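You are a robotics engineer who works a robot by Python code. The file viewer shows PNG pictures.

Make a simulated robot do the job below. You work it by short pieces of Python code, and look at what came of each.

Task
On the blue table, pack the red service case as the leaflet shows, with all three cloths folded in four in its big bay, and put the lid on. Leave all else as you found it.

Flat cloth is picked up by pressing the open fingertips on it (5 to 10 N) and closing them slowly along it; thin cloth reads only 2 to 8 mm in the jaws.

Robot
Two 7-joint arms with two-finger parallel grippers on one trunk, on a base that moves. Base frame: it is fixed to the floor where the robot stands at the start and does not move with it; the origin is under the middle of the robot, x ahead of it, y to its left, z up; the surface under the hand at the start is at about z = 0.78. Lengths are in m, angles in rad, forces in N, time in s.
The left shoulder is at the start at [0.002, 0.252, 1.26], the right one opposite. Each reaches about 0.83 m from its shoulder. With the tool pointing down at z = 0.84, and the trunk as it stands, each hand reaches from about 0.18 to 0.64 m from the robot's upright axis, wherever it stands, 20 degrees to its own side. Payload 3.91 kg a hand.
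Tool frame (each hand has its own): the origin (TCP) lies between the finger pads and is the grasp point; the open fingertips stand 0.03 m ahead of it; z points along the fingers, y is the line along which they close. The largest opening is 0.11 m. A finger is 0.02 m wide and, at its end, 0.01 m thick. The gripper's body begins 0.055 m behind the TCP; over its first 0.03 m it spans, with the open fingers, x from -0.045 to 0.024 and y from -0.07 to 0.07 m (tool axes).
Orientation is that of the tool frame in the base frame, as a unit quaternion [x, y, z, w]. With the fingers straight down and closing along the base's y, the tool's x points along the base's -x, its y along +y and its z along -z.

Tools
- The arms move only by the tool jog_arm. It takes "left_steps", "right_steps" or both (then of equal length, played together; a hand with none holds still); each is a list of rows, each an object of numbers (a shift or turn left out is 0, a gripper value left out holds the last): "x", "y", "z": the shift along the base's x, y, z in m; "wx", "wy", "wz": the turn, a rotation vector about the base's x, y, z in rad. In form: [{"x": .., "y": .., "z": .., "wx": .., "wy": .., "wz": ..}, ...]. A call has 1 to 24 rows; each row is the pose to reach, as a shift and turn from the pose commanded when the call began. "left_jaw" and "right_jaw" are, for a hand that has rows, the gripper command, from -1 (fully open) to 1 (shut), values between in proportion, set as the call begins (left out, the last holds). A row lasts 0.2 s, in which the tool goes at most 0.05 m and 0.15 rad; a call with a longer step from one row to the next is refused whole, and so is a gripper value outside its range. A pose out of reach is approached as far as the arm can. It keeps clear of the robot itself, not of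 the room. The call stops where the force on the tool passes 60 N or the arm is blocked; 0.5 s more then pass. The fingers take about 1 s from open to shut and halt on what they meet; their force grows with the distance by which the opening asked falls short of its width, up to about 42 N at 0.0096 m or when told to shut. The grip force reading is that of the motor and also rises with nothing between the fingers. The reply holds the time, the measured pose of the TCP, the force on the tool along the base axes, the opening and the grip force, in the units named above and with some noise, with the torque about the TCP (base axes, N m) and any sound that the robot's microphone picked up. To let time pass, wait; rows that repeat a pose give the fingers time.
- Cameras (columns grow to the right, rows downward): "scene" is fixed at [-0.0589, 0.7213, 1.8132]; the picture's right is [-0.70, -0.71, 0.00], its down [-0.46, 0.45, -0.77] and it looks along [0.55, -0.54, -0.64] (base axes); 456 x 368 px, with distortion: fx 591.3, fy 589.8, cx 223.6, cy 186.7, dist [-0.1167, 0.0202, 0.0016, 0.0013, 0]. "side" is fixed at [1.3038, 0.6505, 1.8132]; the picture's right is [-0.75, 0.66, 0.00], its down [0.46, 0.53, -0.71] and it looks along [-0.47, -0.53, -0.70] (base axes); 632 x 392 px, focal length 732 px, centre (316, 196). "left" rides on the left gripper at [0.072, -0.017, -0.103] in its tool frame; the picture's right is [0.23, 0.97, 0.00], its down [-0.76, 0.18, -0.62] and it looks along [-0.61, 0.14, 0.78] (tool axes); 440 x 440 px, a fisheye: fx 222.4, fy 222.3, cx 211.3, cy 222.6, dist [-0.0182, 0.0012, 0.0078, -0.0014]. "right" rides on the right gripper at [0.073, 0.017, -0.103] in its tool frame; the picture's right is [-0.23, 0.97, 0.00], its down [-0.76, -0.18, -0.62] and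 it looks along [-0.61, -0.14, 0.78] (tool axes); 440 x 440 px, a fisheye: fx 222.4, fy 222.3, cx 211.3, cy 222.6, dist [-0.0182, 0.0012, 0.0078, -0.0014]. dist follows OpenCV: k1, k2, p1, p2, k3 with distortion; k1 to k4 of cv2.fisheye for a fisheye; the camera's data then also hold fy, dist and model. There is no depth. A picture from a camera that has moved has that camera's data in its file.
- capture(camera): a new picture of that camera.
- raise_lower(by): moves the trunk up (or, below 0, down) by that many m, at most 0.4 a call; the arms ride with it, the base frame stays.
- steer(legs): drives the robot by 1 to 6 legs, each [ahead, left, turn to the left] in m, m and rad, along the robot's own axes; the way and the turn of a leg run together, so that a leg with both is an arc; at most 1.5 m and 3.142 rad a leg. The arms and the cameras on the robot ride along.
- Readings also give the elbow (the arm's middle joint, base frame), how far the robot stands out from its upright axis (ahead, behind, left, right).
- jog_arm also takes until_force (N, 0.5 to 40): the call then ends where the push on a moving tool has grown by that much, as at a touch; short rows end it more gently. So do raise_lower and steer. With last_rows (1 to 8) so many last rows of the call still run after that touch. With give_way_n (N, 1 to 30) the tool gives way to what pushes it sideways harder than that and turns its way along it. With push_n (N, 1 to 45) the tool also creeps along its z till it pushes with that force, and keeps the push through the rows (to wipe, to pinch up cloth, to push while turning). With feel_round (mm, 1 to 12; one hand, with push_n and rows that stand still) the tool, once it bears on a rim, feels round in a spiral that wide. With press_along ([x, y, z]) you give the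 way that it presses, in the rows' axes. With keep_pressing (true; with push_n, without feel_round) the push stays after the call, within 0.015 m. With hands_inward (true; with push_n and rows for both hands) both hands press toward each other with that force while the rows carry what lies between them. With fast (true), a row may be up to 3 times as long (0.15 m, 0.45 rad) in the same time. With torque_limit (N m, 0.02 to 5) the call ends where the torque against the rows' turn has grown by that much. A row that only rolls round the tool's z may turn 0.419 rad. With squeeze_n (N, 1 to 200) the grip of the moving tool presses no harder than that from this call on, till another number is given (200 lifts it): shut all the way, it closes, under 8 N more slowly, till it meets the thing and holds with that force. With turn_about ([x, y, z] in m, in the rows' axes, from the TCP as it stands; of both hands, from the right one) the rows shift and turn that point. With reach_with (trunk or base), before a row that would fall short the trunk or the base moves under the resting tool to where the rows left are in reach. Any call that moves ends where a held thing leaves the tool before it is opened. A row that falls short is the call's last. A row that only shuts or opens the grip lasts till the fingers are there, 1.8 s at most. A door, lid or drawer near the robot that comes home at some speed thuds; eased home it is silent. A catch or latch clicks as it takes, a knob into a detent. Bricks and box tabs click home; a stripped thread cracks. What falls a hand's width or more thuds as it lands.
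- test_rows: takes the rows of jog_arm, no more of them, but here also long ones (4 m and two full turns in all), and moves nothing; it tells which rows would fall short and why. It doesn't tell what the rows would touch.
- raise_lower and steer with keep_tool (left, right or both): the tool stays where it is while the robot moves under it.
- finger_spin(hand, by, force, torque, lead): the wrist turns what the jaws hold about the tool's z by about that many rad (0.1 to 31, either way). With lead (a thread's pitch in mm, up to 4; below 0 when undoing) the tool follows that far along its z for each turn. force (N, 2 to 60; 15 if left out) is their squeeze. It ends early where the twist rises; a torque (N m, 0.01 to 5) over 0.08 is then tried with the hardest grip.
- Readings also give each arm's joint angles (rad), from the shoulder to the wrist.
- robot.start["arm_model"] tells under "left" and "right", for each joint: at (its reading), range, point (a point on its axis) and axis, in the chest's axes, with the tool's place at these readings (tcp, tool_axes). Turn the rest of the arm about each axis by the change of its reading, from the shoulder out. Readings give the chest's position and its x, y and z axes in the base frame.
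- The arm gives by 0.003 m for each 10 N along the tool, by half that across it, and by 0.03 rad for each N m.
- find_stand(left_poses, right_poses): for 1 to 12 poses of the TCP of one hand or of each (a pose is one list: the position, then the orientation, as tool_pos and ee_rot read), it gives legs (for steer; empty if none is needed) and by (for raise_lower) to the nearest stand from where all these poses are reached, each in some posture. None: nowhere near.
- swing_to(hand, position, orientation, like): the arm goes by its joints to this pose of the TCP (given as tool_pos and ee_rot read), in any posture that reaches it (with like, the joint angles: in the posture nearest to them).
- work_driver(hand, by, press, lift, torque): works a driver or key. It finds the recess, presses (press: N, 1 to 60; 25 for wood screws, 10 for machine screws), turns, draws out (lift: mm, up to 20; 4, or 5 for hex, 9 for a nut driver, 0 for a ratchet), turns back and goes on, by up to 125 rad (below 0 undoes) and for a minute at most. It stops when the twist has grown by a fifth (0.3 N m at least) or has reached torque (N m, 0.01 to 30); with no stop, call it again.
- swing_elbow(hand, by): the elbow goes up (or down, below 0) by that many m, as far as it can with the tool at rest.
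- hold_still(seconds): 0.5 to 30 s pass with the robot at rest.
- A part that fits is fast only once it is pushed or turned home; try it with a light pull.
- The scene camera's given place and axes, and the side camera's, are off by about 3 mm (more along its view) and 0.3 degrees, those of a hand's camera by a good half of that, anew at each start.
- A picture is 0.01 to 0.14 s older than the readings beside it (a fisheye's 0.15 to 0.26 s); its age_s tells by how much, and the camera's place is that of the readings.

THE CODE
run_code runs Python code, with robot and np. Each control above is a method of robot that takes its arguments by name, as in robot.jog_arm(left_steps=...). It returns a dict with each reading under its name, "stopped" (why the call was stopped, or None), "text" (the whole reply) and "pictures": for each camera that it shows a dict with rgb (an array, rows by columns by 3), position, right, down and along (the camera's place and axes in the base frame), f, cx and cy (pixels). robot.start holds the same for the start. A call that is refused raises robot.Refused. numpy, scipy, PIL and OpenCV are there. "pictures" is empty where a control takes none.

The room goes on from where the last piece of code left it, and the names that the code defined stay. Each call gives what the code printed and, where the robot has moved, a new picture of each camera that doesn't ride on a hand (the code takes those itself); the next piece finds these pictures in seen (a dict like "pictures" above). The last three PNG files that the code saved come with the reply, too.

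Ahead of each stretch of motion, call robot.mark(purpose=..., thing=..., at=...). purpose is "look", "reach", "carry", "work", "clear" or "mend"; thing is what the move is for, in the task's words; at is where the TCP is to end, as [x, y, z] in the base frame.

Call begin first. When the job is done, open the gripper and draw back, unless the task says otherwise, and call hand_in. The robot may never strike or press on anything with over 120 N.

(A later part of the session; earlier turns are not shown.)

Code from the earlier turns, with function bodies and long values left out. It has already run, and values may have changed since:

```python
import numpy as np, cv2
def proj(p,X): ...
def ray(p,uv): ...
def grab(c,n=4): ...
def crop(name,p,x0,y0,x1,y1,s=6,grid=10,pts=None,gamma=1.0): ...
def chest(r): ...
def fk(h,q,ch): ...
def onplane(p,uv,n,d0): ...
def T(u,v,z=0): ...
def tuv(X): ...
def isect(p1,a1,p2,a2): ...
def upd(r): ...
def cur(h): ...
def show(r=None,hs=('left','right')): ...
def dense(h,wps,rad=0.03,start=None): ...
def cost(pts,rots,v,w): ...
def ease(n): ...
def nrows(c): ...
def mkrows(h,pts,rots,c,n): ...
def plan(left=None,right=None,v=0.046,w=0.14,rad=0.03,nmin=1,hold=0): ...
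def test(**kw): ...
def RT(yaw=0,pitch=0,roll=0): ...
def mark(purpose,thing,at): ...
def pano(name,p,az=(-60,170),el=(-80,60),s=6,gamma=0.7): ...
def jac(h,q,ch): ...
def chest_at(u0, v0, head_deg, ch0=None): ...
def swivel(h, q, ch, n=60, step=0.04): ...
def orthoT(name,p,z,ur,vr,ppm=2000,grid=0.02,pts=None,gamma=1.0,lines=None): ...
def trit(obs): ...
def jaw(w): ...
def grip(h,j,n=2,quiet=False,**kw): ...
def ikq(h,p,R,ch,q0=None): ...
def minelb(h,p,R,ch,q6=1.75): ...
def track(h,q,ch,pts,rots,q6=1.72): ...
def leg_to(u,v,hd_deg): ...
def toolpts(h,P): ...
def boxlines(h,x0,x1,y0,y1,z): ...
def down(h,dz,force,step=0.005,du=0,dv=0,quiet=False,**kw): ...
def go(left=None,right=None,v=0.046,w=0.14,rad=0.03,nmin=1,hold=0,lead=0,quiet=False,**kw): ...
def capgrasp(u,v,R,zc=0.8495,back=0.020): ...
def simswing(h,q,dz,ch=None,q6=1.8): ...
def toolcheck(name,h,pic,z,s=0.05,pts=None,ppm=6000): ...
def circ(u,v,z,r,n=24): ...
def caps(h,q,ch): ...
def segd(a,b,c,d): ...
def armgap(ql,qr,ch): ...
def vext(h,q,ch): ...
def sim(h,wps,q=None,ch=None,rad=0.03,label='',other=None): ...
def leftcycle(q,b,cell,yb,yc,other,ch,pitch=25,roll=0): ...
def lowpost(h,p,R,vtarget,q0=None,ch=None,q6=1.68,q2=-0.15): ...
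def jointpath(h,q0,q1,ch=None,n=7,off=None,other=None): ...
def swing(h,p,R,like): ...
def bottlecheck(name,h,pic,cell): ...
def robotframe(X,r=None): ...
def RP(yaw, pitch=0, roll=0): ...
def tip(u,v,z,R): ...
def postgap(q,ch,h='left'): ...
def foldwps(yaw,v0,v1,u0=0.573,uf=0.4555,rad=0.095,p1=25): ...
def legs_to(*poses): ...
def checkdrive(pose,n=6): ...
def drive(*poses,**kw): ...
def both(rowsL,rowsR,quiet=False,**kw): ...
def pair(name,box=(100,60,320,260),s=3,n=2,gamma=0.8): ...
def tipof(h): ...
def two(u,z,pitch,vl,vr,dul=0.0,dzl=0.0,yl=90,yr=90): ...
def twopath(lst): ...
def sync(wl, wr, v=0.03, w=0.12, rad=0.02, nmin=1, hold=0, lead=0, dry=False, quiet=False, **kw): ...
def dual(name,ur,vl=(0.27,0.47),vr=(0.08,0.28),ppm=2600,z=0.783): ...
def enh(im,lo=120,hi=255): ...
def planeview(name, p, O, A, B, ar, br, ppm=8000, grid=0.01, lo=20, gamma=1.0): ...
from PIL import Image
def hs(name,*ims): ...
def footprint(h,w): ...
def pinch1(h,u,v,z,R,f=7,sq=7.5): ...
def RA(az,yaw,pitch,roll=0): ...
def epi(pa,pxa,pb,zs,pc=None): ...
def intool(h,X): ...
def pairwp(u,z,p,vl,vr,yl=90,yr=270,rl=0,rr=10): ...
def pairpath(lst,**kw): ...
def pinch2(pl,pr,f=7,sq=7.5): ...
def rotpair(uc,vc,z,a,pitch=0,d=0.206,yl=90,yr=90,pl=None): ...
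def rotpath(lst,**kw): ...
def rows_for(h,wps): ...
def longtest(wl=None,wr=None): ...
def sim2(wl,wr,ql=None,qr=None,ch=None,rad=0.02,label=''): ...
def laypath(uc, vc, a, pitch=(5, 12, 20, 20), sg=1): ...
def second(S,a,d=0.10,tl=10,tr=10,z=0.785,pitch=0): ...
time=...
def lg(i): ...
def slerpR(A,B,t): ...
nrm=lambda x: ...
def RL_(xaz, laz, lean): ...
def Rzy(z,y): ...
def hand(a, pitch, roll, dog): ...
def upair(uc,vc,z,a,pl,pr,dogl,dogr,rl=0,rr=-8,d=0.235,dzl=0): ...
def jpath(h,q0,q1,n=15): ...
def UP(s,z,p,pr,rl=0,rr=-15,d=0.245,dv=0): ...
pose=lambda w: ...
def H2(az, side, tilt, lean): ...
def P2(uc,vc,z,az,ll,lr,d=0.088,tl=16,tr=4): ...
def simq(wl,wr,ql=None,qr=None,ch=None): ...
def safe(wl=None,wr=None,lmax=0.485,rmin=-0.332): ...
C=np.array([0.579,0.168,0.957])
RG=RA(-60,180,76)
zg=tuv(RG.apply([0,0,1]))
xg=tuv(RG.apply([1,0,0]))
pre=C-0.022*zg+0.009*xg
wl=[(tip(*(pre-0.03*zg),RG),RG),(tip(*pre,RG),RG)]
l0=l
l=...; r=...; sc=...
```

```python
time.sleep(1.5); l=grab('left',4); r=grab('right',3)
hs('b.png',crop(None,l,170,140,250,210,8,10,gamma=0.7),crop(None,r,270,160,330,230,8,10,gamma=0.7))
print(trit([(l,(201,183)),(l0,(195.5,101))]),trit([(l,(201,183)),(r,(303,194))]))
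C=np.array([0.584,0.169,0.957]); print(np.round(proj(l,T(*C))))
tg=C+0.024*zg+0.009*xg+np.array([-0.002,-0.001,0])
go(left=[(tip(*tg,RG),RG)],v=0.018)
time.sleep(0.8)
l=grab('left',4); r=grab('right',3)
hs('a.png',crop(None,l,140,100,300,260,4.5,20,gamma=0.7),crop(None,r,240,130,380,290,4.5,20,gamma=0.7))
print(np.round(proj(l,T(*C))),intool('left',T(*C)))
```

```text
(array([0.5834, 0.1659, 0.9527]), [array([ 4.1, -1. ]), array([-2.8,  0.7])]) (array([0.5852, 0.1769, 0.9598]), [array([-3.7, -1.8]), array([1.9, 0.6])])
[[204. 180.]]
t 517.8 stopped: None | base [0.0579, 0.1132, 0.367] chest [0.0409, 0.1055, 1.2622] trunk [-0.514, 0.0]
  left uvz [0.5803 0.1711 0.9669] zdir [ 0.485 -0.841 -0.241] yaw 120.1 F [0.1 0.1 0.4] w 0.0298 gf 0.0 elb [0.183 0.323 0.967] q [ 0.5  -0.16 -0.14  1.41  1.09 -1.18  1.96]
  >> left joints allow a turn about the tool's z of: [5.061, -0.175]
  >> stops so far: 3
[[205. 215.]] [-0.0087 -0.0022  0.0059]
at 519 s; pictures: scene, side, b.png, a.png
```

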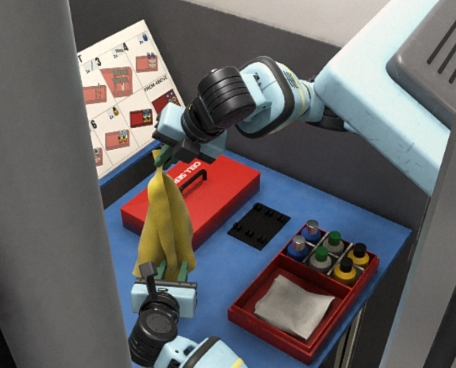

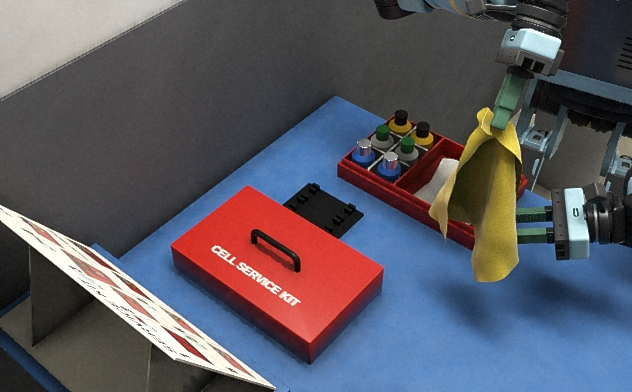

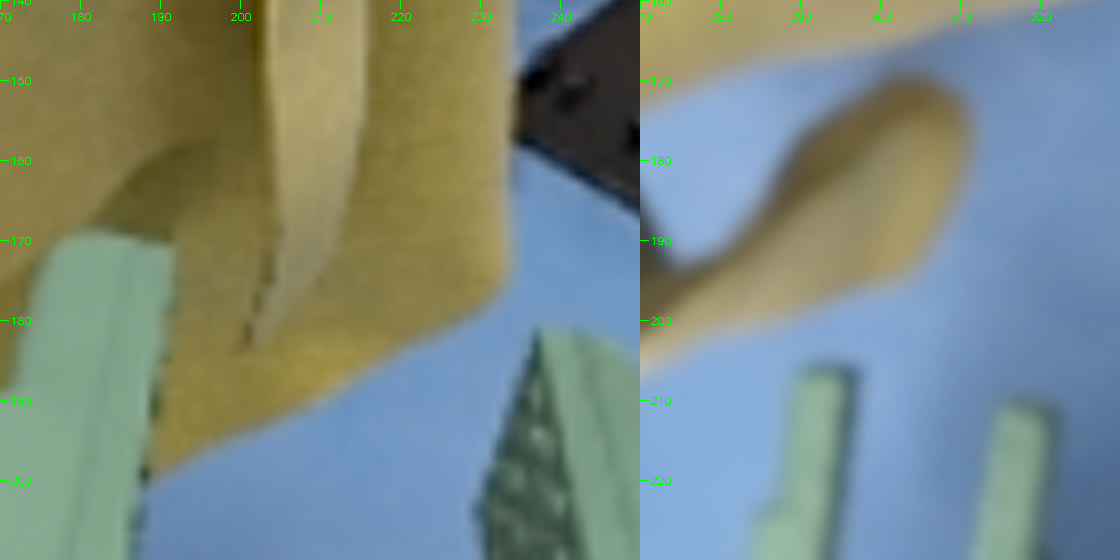

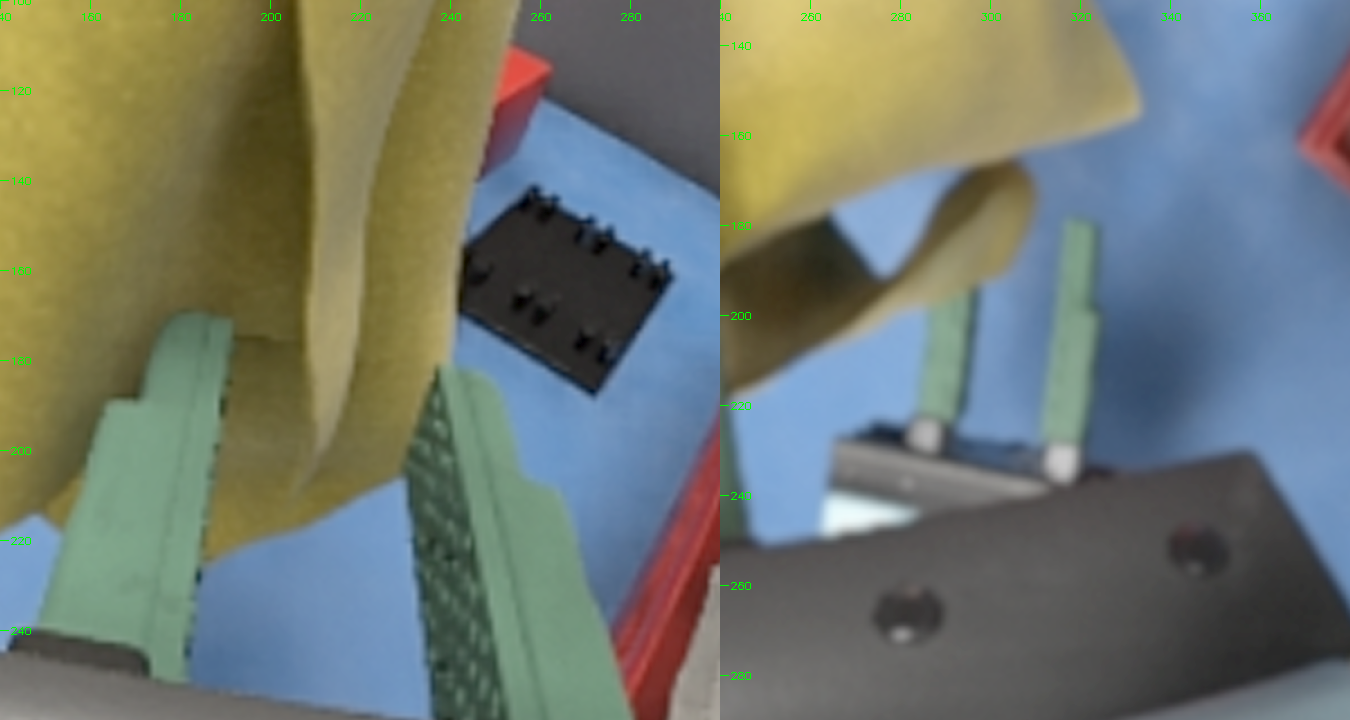

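```python
mark('work','yellow cloth: grip second corner',cur('left')[0])
go(left=[(tip(*(tg+0.003*zg),RG),RG)],nmin=2,quiet=True)
grip('left',1.0,2,squeeze_n=15)
pl_,Rl_=cur('left'); pr_,Rr_=cur('right')
A1=hand(-5,44,4,0); B1=hand(-5,34,15,0)
A=slerpR(Rl_,A1,0.6); B=slerpR(Rr_,B1,0.5)
wl=[(tip(0.605,0.26,1.01,A),A),(tip(0.62,0.345,1.075,A1),A1)]; wr=[(tip(0.62,0.135,1.125,B),B),(tip(0.60,0.15,1.055,B1),B1)]
simq(wl,wr)
mark('carry','yellow cloth: spread it between both hands',wl[-1][0])
if safe(wl,wr) and sync(wl,wr,v=0.022,w=0.13) is not None:
    time.sleep(1.5)
    l=grab('left',2); r=grab('right',2); sd=grab('side',3)
    hs('a.png',crop(None,l,0,0,440,340,1.6,40),crop(None,r,0,0,440,340,1.6,40))
    crop('b.png',sd,420,120,632,392,4,20)
```

```text
t 522.2 stopped: None | base [0.0579, 0.1132, 0.367] chest [0.0408, 0.1054, 1.2623] trunk [-0.514, 0.0]
  left uvz [0.5818 0.1689 0.9663] zdir [ 0.488 -0.839 -0.24 ] yaw 120.1 F [0.1 0.1 0.2] w 0.0019 gf 13.3 elb [0.184 0.322 0.967] q [ 0.51 -0.16 -0.15  1.41  1.09 -1.17  1.95]
  >> left joints allow a turn about the tool's z of: [5.061, 0.0]
  >> stops so far: 3
L [ 0.7   0.11 -0.37  1.73  0.61 -1.44  2.04] [0.22 0.41 1.  ] 0.000 | R [ 1.43  0.38 -1.12  1.8   0.78 -1.75 -0.42] [ 0.45 -0.18  1.19] 0.000 gap 0.071
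L [ 0.9   0.26 -0.54  1.81  0.37 -1.6   1.9 ] [0.25 0.47 1.05] 0.000 | R [ 1.23  0.36 -1.11  1.86  0.6  -1.69 -0.03] [ 0.43 -0.17  1.13] 0.000 gap 0.064
guard L elbow 0.468 ext 0.531 post 0.049 q6 1.60 q7 2.05
guard R elbow -0.176 q6 1.79 q7 0.84
13 rows every row is in reach
t 525.4 stopped: None | base [0.0579, 0.1132, 0.367] chest [0.0407, 0.1054, 1.2624] trunk [-0.514, 0.0]
  left uvz [0.5979 0.3454 1.0968] zdir [ 0.698 -0.01  -0.716] yaw 81.3 F [0.1 0.1 0. ] w 0.0019 gf 12.5 elb [0.252 0.47  1.047] q [ 0.9   0.26 -0.54  1.81  0.37 -1.61  1.9 ]
  right uvz [0.5828 0.145  1.0785] zdir [ 0.577  0.166 -0.799] yaw 75.3 F [-0.3 -0.5 -0.2] w 0.0022 gf 21.1 elb [ 0.423 -0.163  1.103] q [ 1.14  0.31 -1.    1.86  0.51 -1.74 -0.12]
  >> left joints allow a turn about the tool's z of: [6.109, -1.571]
  >> right joints allow a turn about the tool's z of: [2.618, -3.665]
  >> stops so far: 3
at 526 s; pictures: scene, side, a.png, b.png
```

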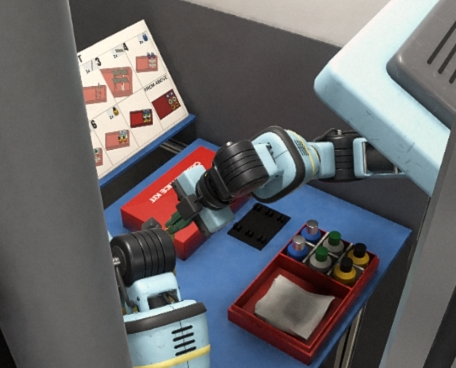

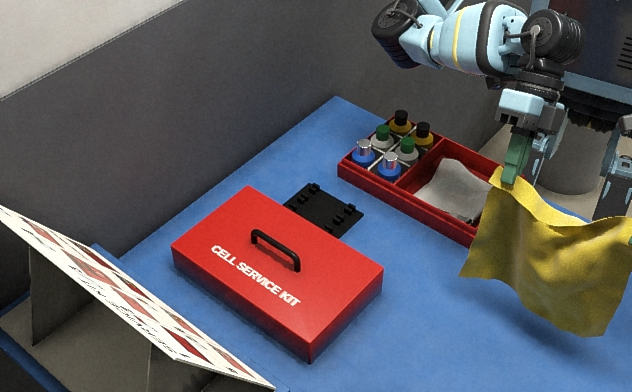

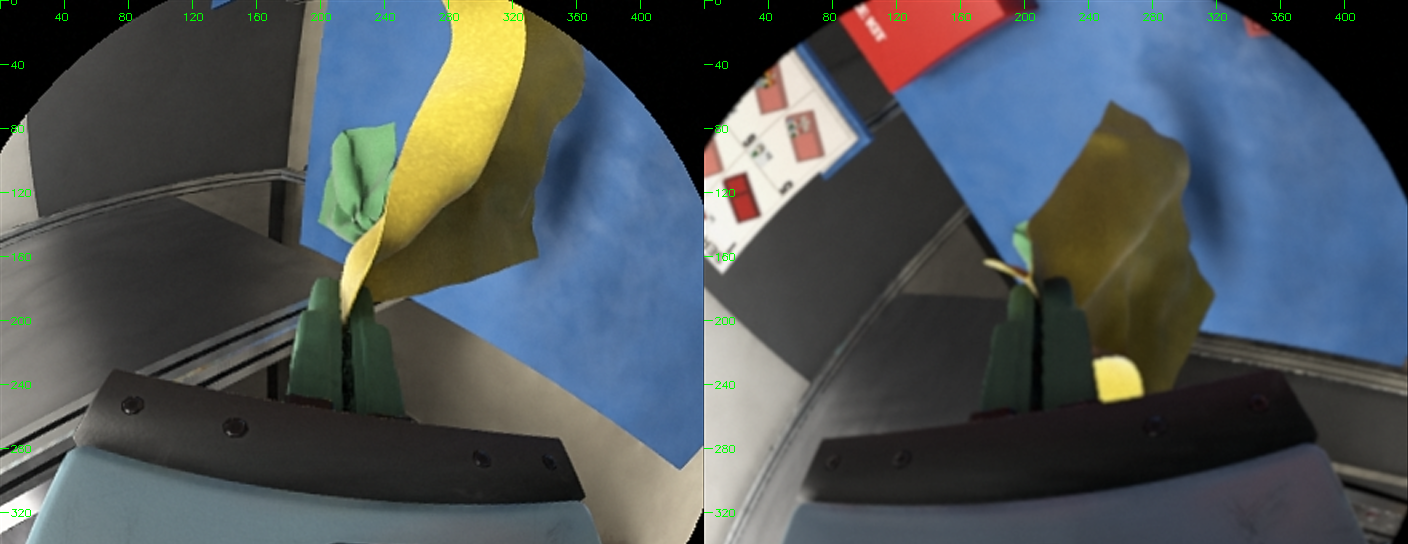

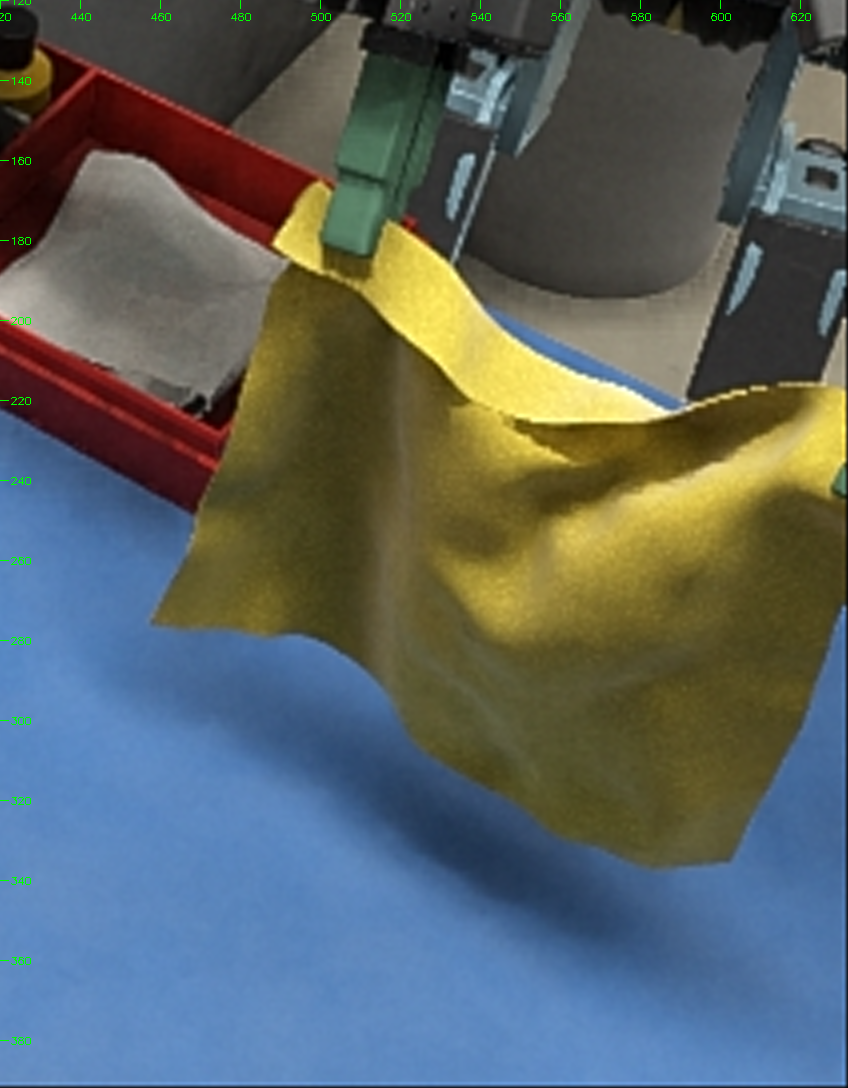

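```python
l=grab('left',3); r=grab('right',4); sd=grab('side',5)
print('B',trit([(sd,(457,276)),(r,(254,63))]))
print('C',trit([(sd,(603,335)),(l,(336,161))]))
A_,e=trit([(sd,(488,181)),(r,(176,163))]); print('A',A_,e,intool('right',T(*A_)))
Ap,e=trit([(sd,(500,166)),(r,(206,172))]); print('apex',Ap,e,intool('right',T(*Ap)))
print(tipof('left'),tipof('right'))
hs('a.png',crop(None,r,160,40,340,260,4,20,gamma=0.7),crop(None,sd,470,150,560,240,7,10))
```

```text
B (array([0.6361, 0.1208, 0.85  ]), [array([0.1, 0. ]), array([-0.1, -0.1])])
C (array([0.5847, 0.3563, 0.8396]), [array([-2.4, -0.5]), array([-0.2,  2.4])])
A [0.6141 0.1267 1.0586] [array([-0.9, -0.1]), array([1.3, 1.3])] [ 0.0202 -0.0185  0.031 ]
apex [0.5828 0.1273 1.067 ] [array([-1.1,  0. ]), array([1.8, 2.1])] [0.02   0.0025 0.0062]
[0.6189 0.3451 1.0753] [0.6001 0.1499 1.0545]
at 526 s; pictures: a.png
```

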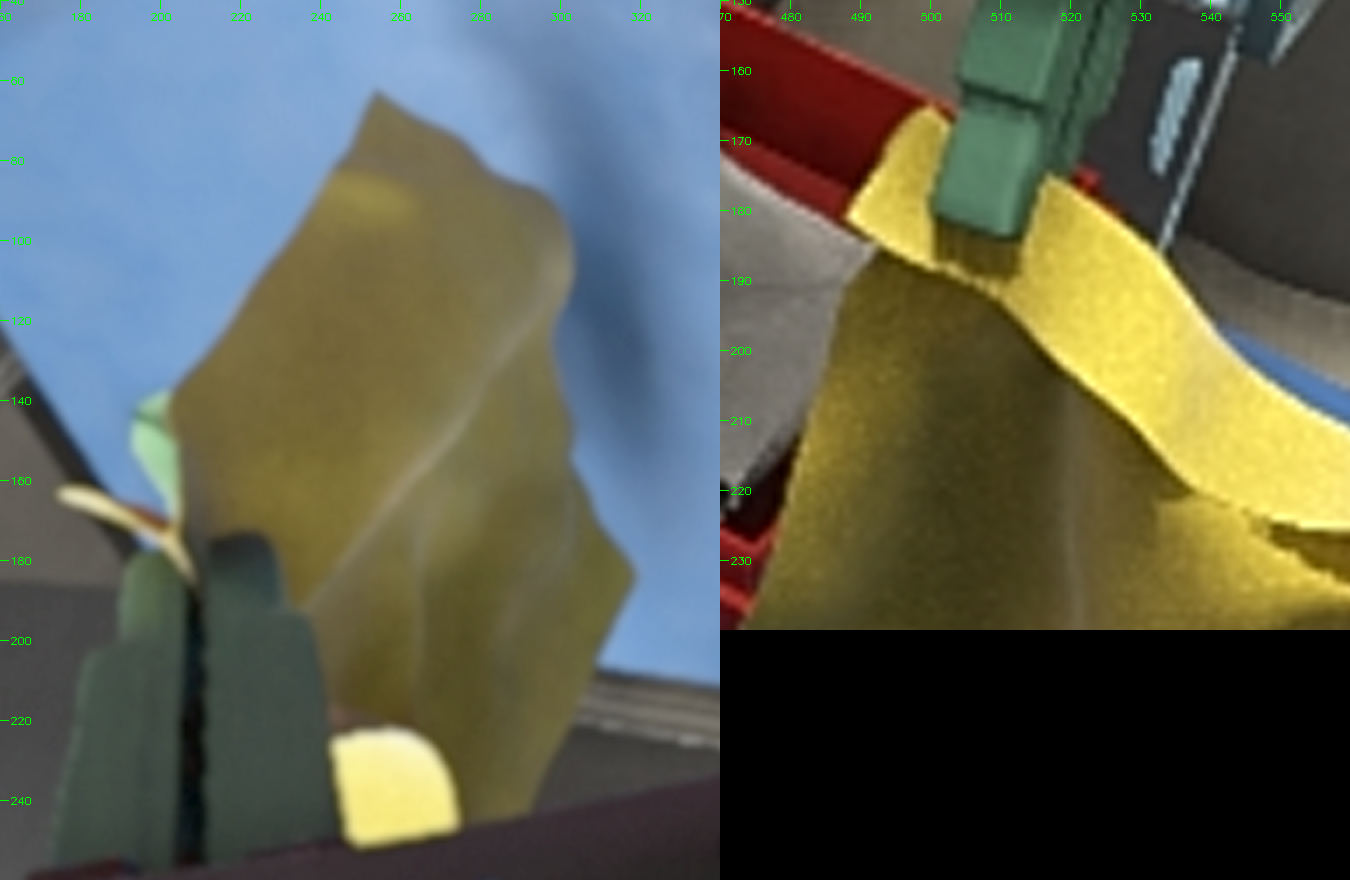

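```python
mark('work','yellow cloth: lay the lower half flat',tip(0.44,0.38,0.889,hand(-5,35,12,0)))
r=upd(robot.swing_elbow(hand='left',by=-0.036)); show(r,['left'])
a=-5; n=np.array([np.cos(np.radians(a)),np.sin(np.radians(a))]); E=np.array([0.575,0.252])
def UY(s,z,p,pr,rl=11,rr=18,d=0.232,dz=0.031): return upair(E[0]+n[0]*s,E[1]+n[1]*s,z-dz,a,p,pr,0,0,rl=rl,rr=rr,d=d,dzl=dz)
P0=UY(0.065,1.062,44,34)
P1=[UY(0.045,1.036,44,34),UY(-0.025,1.005,43,32),UY(-0.15,0.889,35,24)]
seq=[P0]+P1
simq([p[0] for p in seq],[p[1] for p in seq]); safe([p[0] for p in seq],[p[1] for p in seq]); longtest([p[0] for p in seq],[p[1] for p in seq])
if safe([P0[0]],[P0[1]]) and sync([P0[0]],[P0[1]],v=0.012,w=0.08) is not None:
    time.sleep(1.5)
    l=grab('left',2); r=grab('right',2); sd=grab('side',3)
    hs('a.png',crop(None,l,0,0,440,340,1.6,40),crop(None,r,0,0,440,340,1.6,40))
    crop('b.png',sd,420,120,632,392,4,20)
```

```text
t 527.5 stopped: None | base [0.0579, 0.1132, 0.367] chest [0.0408, 0.1049, 1.2623] trunk [-0.514, 0.0]
  left uvz [0.5982 0.3445 1.0952] zdir [ 0.697 -0.011 -0.717] yaw 81.3 F [ 0.4 -0.2  0.5] w 0.0019 gf 13.3 elb [0.249 0.376 1.014] q [ 0.78 -0.04 -0.25  1.81  0.09 -1.68  1.57]
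  >> stops so far: 3
L [ 0.82 -0.   -0.3   1.68  0.04 -1.58  1.52] [0.26 0.39 1.02] 0.000 | R [ 1.09  0.38 -0.97  1.81  0.51 -1.59 -0.16] [ 0.41 -0.19  1.09] 0.000 gap 0.092
L [ 0.73  0.02 -0.3   1.75  0.03 -1.56  1.53] [0.23 0.39 1.  ] 0.000 | R [ 1.03  0.39 -1.    1.86  0.46 -1.58 -0.12] [ 0.4  -0.19  1.08] 0.000 gap 0.092
L [ 0.53  0.08 -0.3   2.    0.03 -1.62  1.53] [0.17 0.4  0.97] 0.000 | R [ 0.92  0.39 -1.07  2.03  0.39 -1.66 -0.01] [ 0.38 -0.2   1.05] 0.000 gap 0.092
L [ 0.1   0.2  -0.29  2.21 -0.01 -1.52  1.57] [0.03 0.41 0.93] 0.000 | R [ 0.66  0.39 -1.26  2.09  0.2  -1.58  0.14] [ 0.32 -0.21  0.99] 0.000 gap 0.094
guard L elbow 0.408 ext 0.473 post 0.029 q6 1.68 q7 1.57
guard R elbow -0.208 q6 1.74 q7 0.15
TEST: every row is in reach
guard L elbow 0.387 ext 0.450 post 0.079 q6 1.68 q7 1.57
guard R elbow -0.188 q6 1.74 q7 0.16
5 rows every row is in reach
t 529.5 stopped: None | base [0.0579, 0.1132, 0.367] chest [0.0406, 0.1053, 1.2625] trunk [-0.514, 0.0]
  left uvz [0.629  0.3598 1.0847] zdir [ 0.704  0.081 -0.706] yaw 74.4 F [ 0.1 -1.6  0. ] w 0.0019 gf 13.0 elb [0.259 0.387 1.025] q [ 0.82 -0.   -0.3   1.68  0.04 -1.58  1.52]
  right uvz [0.6117 0.1254 1.0561] zdir [ 0.579  0.209 -0.788] yaw 73.2 F [-0.3  1.1  0.3] w 0.0022 gf 21.2 elb [ 0.414 -0.188  1.093] q [ 1.08  0.38 -0.96  1.81  0.52 -1.59 -0.16]
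  >> left joints allow a turn about the tool's z of: [6.109, -0.873]
  >> right joints allow a turn about the tool's z of: [2.793, -3.84]
  >> stops so far: 3
at 530 s; pictures: scene, side, a.png, b.png
```

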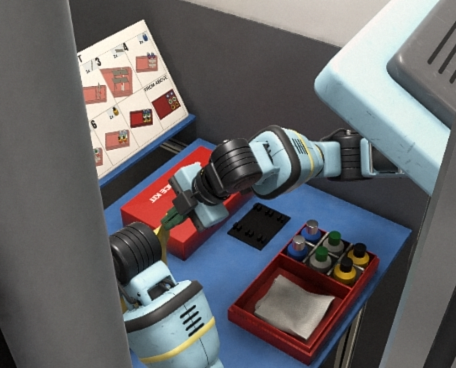

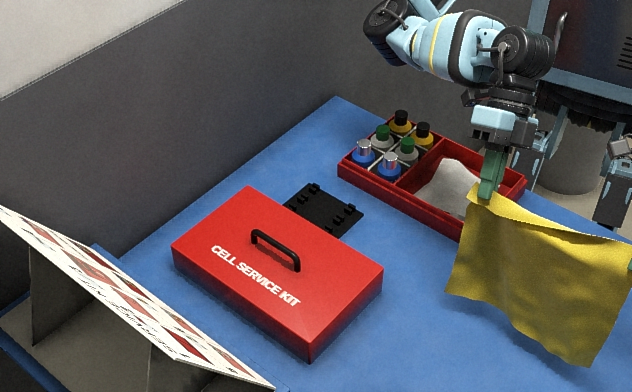

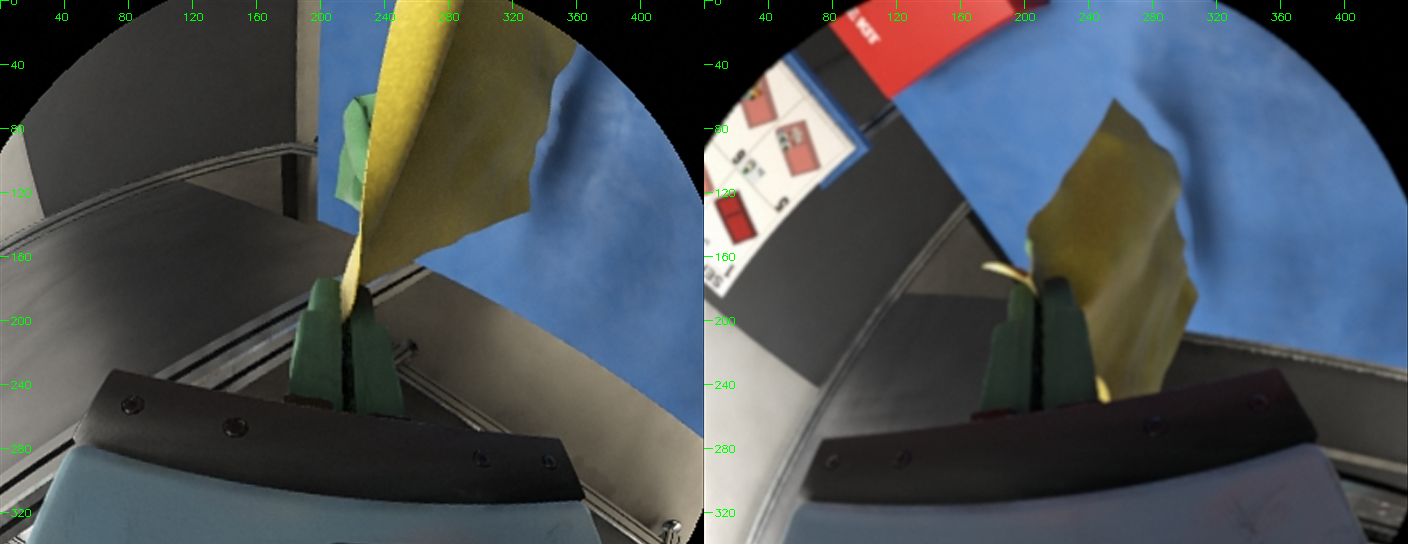

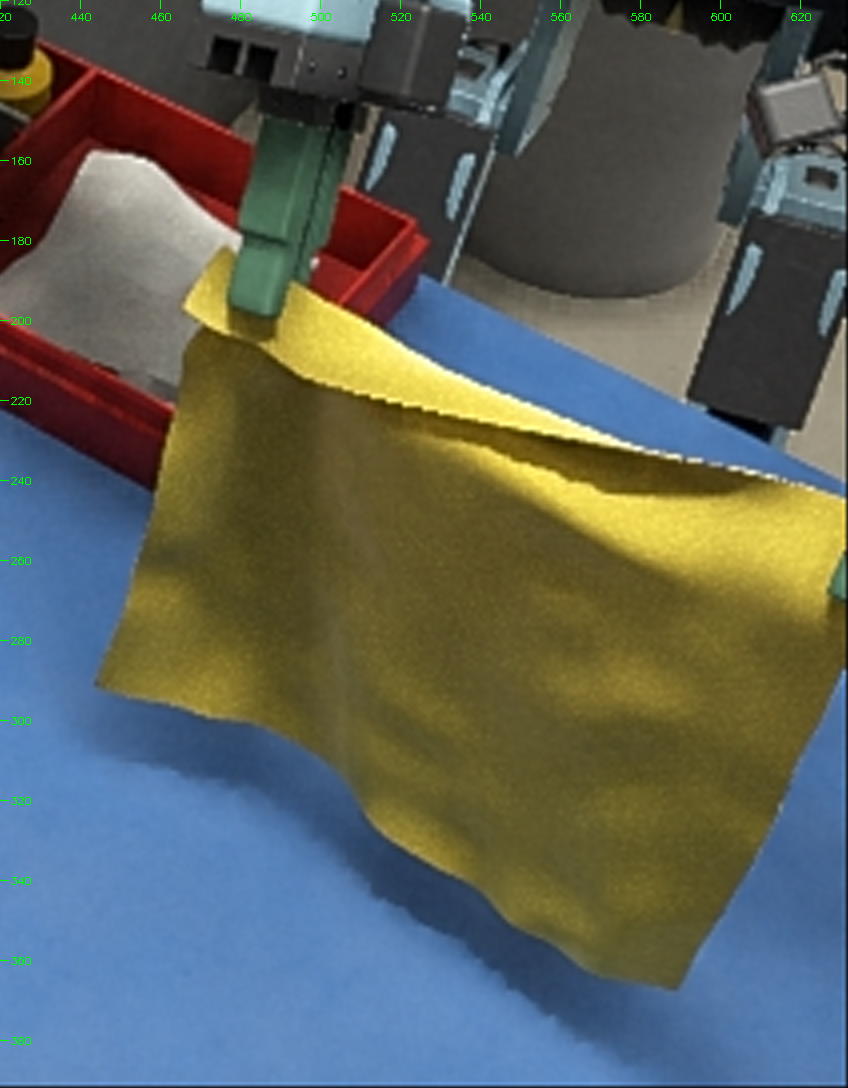

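```python
P1=[UY(0.045,1.034,44,34,d=0.229),UY(-0.025,1.004,43,32,d=0.229),UY(-0.15,0.889,35,24,d=0.229)]
wl=[p[0] for p in P1]; wr=[p[1] for p in P1]
if safe(wl,wr) and sync(wl,wr,v=0.018,w=0.1) is not None:
    time.sleep(0.5)
    l=grab('left',3); r=grab('right',3); sd=grab('side',4)
    hs('a.png',crop(None,l,0,0,440,340,1.6,40),crop(None,r,0,0,440,340,1.6,40))
    crop('b.png',sd,420,160,632,392,4,20)
    hs('c.png',orthoT(None,l,0.782,(0.38,0.66),(0.22,0.46),2500,0.02),orthoT(None,r,0.782,(0.38,0.66),(0.05,0.29),2500,0.02))
```

```text
guard L elbow 0.407 ext 0.471 post 0.029 q6 1.62 q7 1.57
guard R elbow -0.206 q6 1.66 q7 0.16
17 rows every row is in reach
t 534.2 stopped: None | base [0.0579, 0.1132, 0.367] chest [0.0407, 0.1053, 1.2624] trunk [-0.514, 0.0]
  left uvz [0.4183 0.3762 0.9136] zdir [ 0.588  0.103 -0.802] yaw 77.3 F [ 0.2 -0.4  0.6] w 0.0019 gf 13.2 elb [0.033 0.406 0.931] q [ 0.1   0.19 -0.29  2.21 -0.01 -1.51  1.56]
  right uvz [0.4031 0.1428 0.885 ] zdir [ 0.427  0.245 -0.87 ] yaw 77.1 F [-0.2 -0.1  0. ] w 0.0022 gf 21.6 elb [ 0.318 -0.207  0.992] q [ 0.66  0.39 -1.26  2.09  0.21 -1.58  0.14]
  >> left joints allow a turn about the tool's z of: [6.283, -0.698]
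  >> right joints allow a turn about the tool's z of: [1.92, -4.538]
  >> stops so far: 3
at 534 s; pictures: scene, side, a.png, b.png, c.png
```

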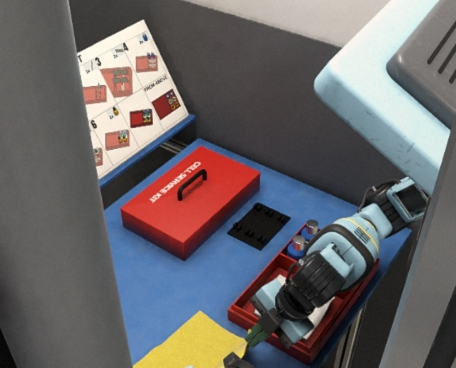

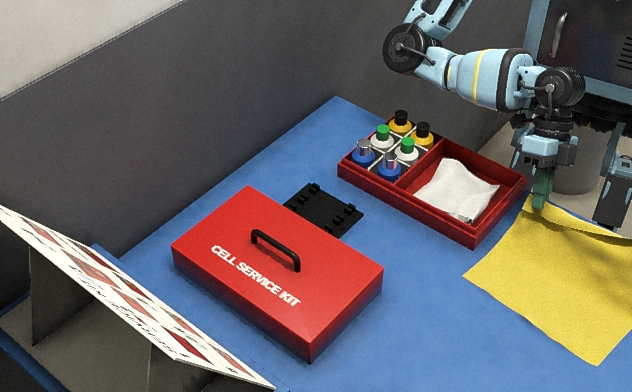

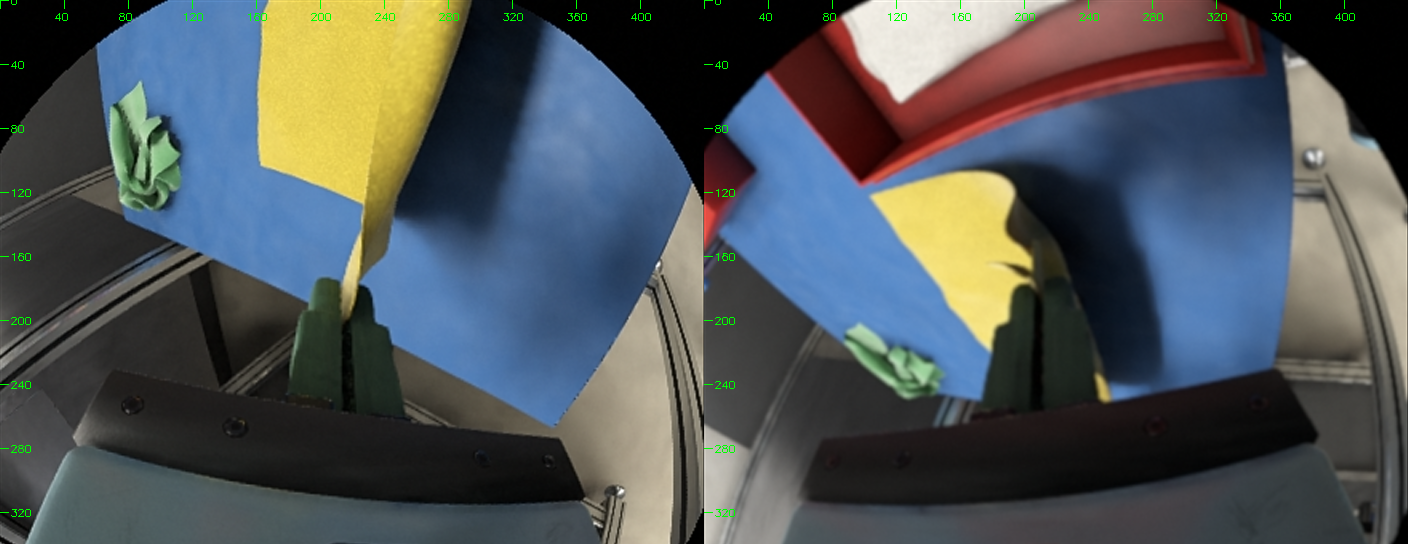

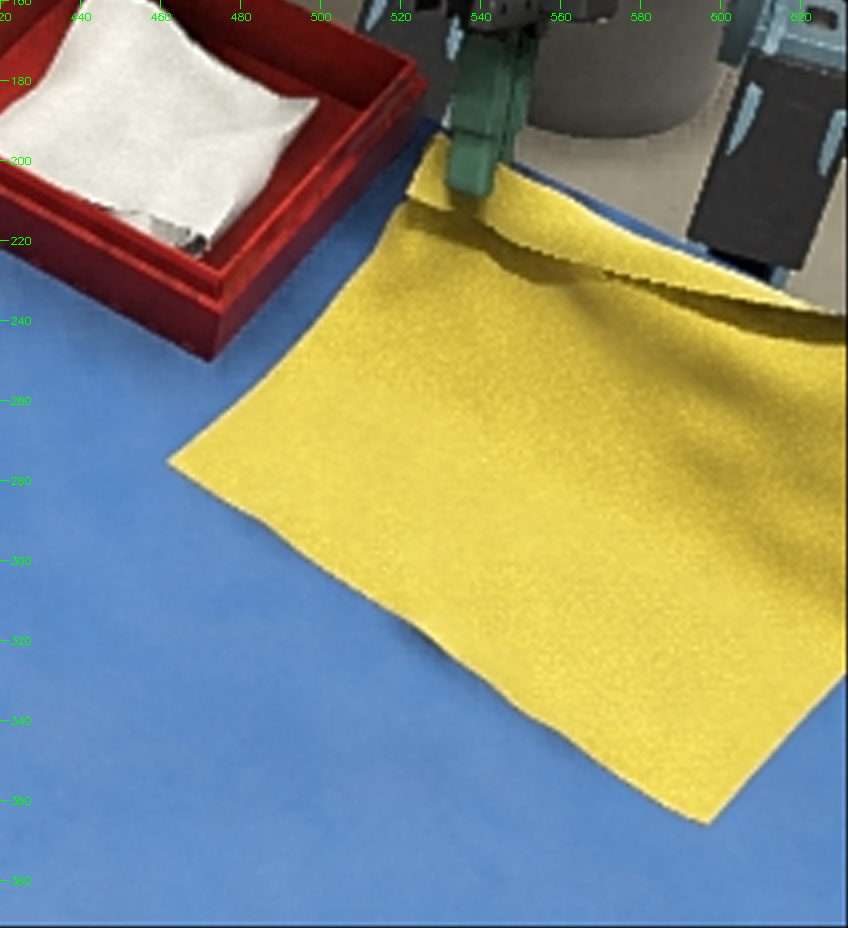

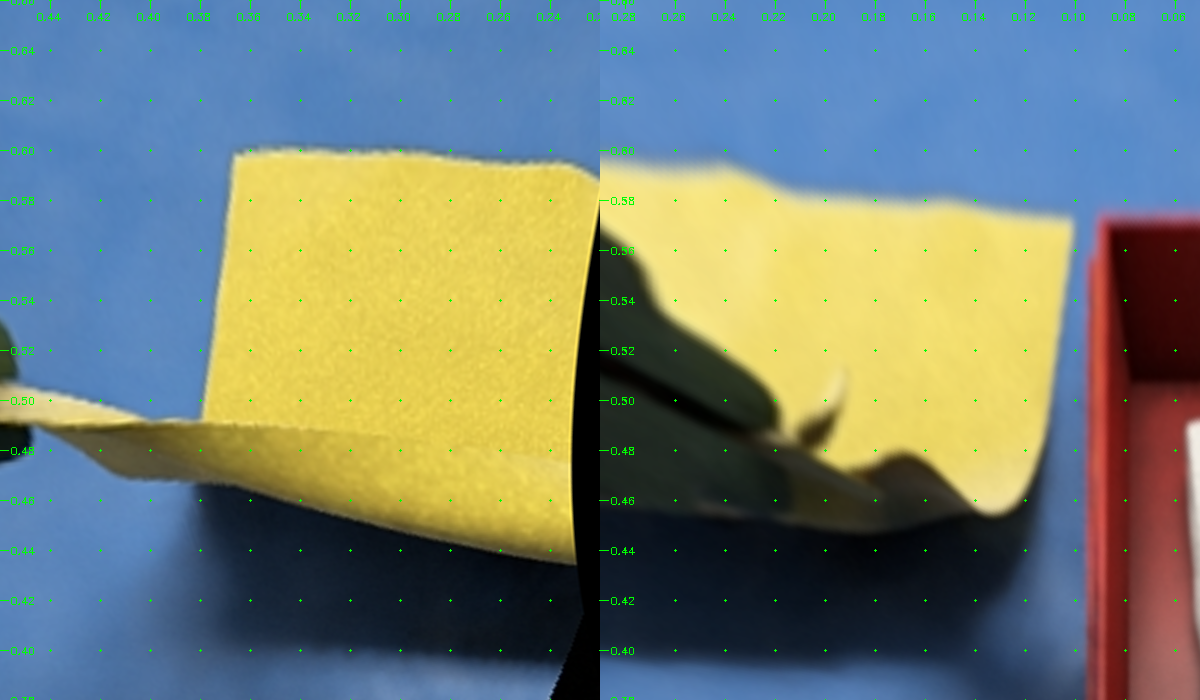

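```python
tl0=tipof('left'); tr0=tipof('right'); tl1=np.array([0.567,0.356,0.798]); tr1=np.array([0.517,0.138,0.794])
wl=[];wr=[]
for f,zl,zr,pl,pr in((0.4,0.876,0.85,26,16),(0.78,0.838,0.822,14,8),(1.0,0.798,0.794,6,2)):
    A=hand(-7,pl,10,0); B=hand(-7,pr,18,0)
    x=tl0+(tl1-tl0)*f; y=tr0+(tr1-tr0)*f
    wl.append((tip(x[0],x[1],zl,A),A)); wr.append((tip(y[0],y[1],zr,B),B))
simq(wl,wr)
mark('work','yellow cloth: fold the upper half over',wl[-1][0])
if safe(wl,wr) and sync(wl,wr,v=0.016,w=0.1) is not None:
    time.sleep(0.5)
    l=grab('left',2); r=grab('right',2); sd=grab('side',3)
    hs('a.png',crop(None,l,60,20,380,300,2.2,40),crop(None,r,60,20,380,300,2.2,40))
    crop('b.png',sd,420,170,632,392,4,20)
```

```text
L [ 0.33  0.11 -0.32  1.95  0.01 -1.65  1.54] [0.11 0.39 0.94] 0.000 | R [ 0.72  0.41 -1.15  1.96  0.44 -1.48  0.04] [ 0.33 -0.21  1.01] 0.000 gap 0.091
L [ 0.55  0.01 -0.35  1.53 -0.02 -1.68  1.55] [0.19 0.38 0.97] 0.000 | R [ 0.76  0.41 -1.09  1.74  0.67 -1.35 -0.15] [ 0.35 -0.21  1.02] 0.000 gap 0.087
L [ 0.71 -0.06 -0.36  1.14 -0.03 -1.61  1.57] [0.23 0.36 1.  ] 0.000 | R [ 0.79  0.38 -1.07  1.54  0.82 -1.28 -0.32] [ 0.35 -0.2   1.02] 0.000 gap 0.084
guard L elbow 0.406 ext 0.471 post 0.032 q6 1.68 q7 1.57
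guard R elbow -0.214 q6 1.58 q7 0.31
13 rows every row is in reach
t 537.5 stopped: None | base [0.0579, 0.1132, 0.367] chest [0.041, 0.1055, 1.2621] trunk [-0.514, 0.0]
  left uvz [0.5624 0.3512 0.8269] zdir [ 0.12   0.159 -0.98 ] yaw 82.2 F [-0.  -0.3  0.7] w 0.0019 gf 13.3 elb [0.234 0.361 1.   ] q [ 0.71 -0.06 -0.35  1.13 -0.03 -1.61  1.57]
  right uvz [0.5146 0.1297 0.8219] zdir [ 0.076  0.304 -0.95 ] yaw 82.5 F [-0.3 -0.4 -0.1] w 0.0022 gf 21.5 elb [ 0.352 -0.199  1.017] q [ 0.78  0.38 -1.06  1.54  0.81 -1.28 -0.32]
  >> left joints allow a turn about the tool's z of: [5.236, -1.222]
  >> right joints allow a turn about the tool's z of: [3.316, -2.967]
  >> stops so far: 3
at 538 s; pictures: scene, side, a.png, b.png
```

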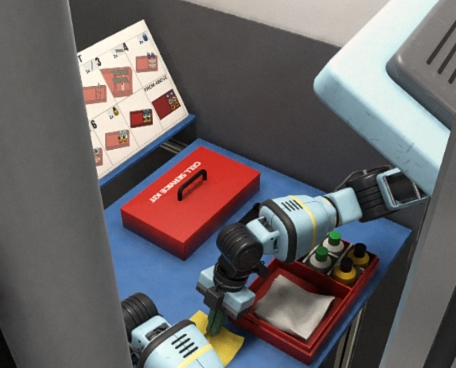

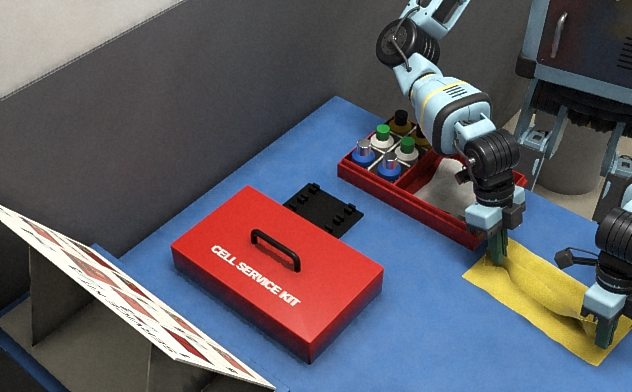

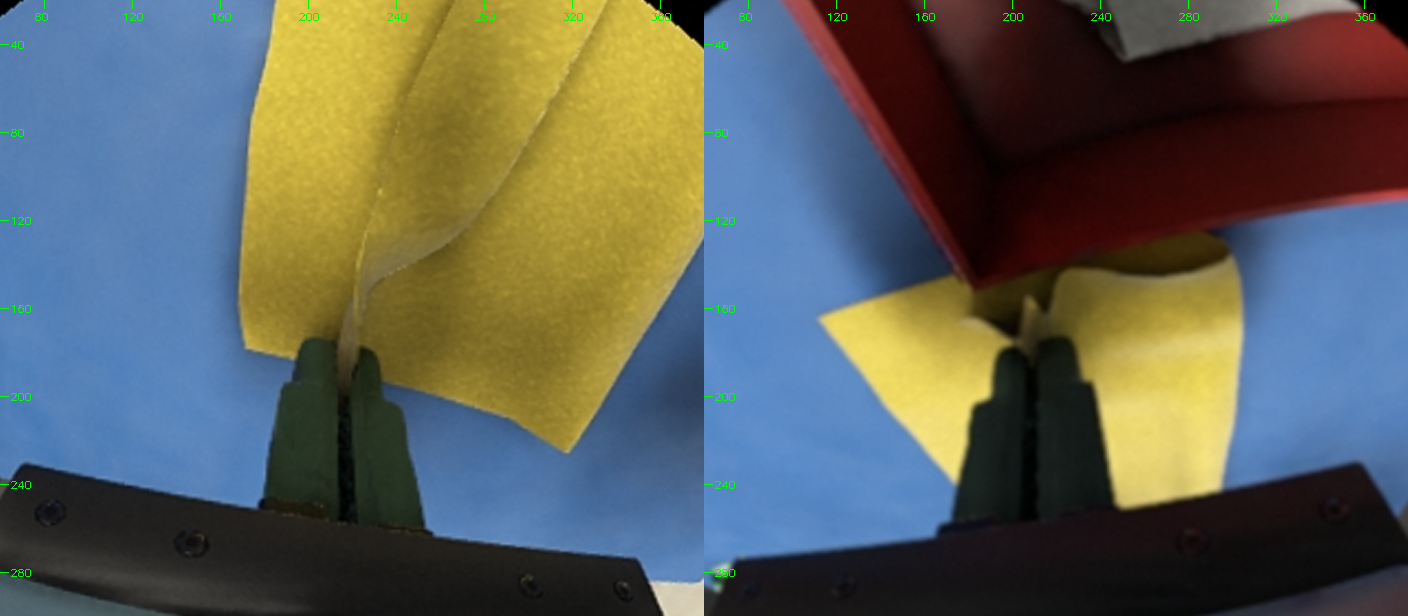

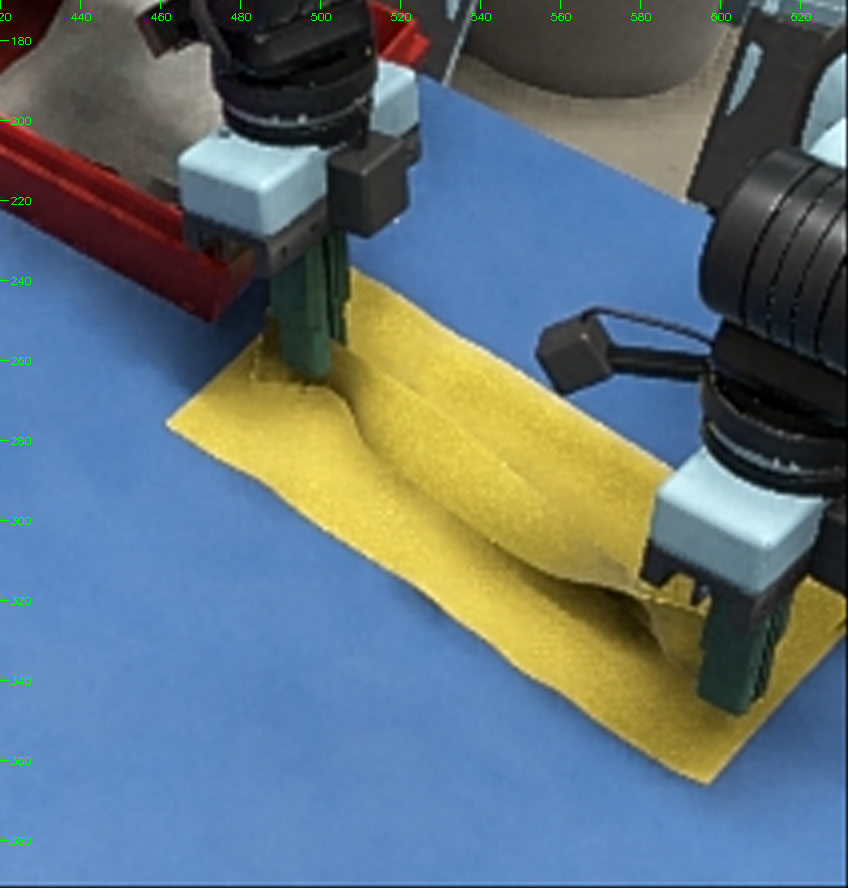

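```python
show()
```

```text
t 537.5 stopped: None | base [0.0579, 0.1132, 0.367] chest [0.041, 0.1055, 1.2621] trunk [-0.514, 0.0]
  left uvz [0.5624 0.3512 0.8269] zdir [ 0.12   0.159 -0.98 ] yaw 82.2 F [-0.  -0.3  0.7] w 0.0019 gf 13.3 elb [0.234 0.361 1.   ] q [ 0.71 -0.06 -0.35  1.13 -0.03 -1.61  1.57]
  right uvz [0.5146 0.1297 0.8219] zdir [ 0.076  0.304 -0.95 ] yaw 82.5 F [-0.3 -0.4 -0.1] w 0.0022 gf 21.5 elb [ 0.352 -0.199  1.017] q [ 0.78  0.38 -1.06  1.54  0.81 -1.28 -0.32]
  >> left joints allow a turn about the tool's z of: [5.236, -1.222]
  >> right joints allow a turn about the tool's z of: [3.316, -2.967]
  >> stops so far: 3
at 538 s; pictures: none, as the robot has not moved
```

```python
sd=grab('side'); sc=grab('scene'); pl_=grab('left'); pr_=grab('right')
a1=orthoT(None,sd,0.785,(0.40,0.66),(0.04,0.44),ppm=1800)
a2=orthoT(None,sc,0.785,(0.40,0.66),(0.04,0.44),ppm=1800)
hs('a.png',a1,a2)
hs('b.png',cv2.resize(pl_['rgb'],None,fx=1.7,fy=1.7,interpolation=cv2.INTER_CUBIC),cv2.resize(pr_['rgb'],None,fx=1.7,fy=1.7,interpolation=cv2.INTER_CUBIC))
Image.fromarray(cv2.resize(sd['rgb'],None,fx=2.2,fy=2.2,interpolation=cv2.INTER_CUBIC)).save('c.png')
```

```text
at 538 s; pictures: a.png, b.png, c.png
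```

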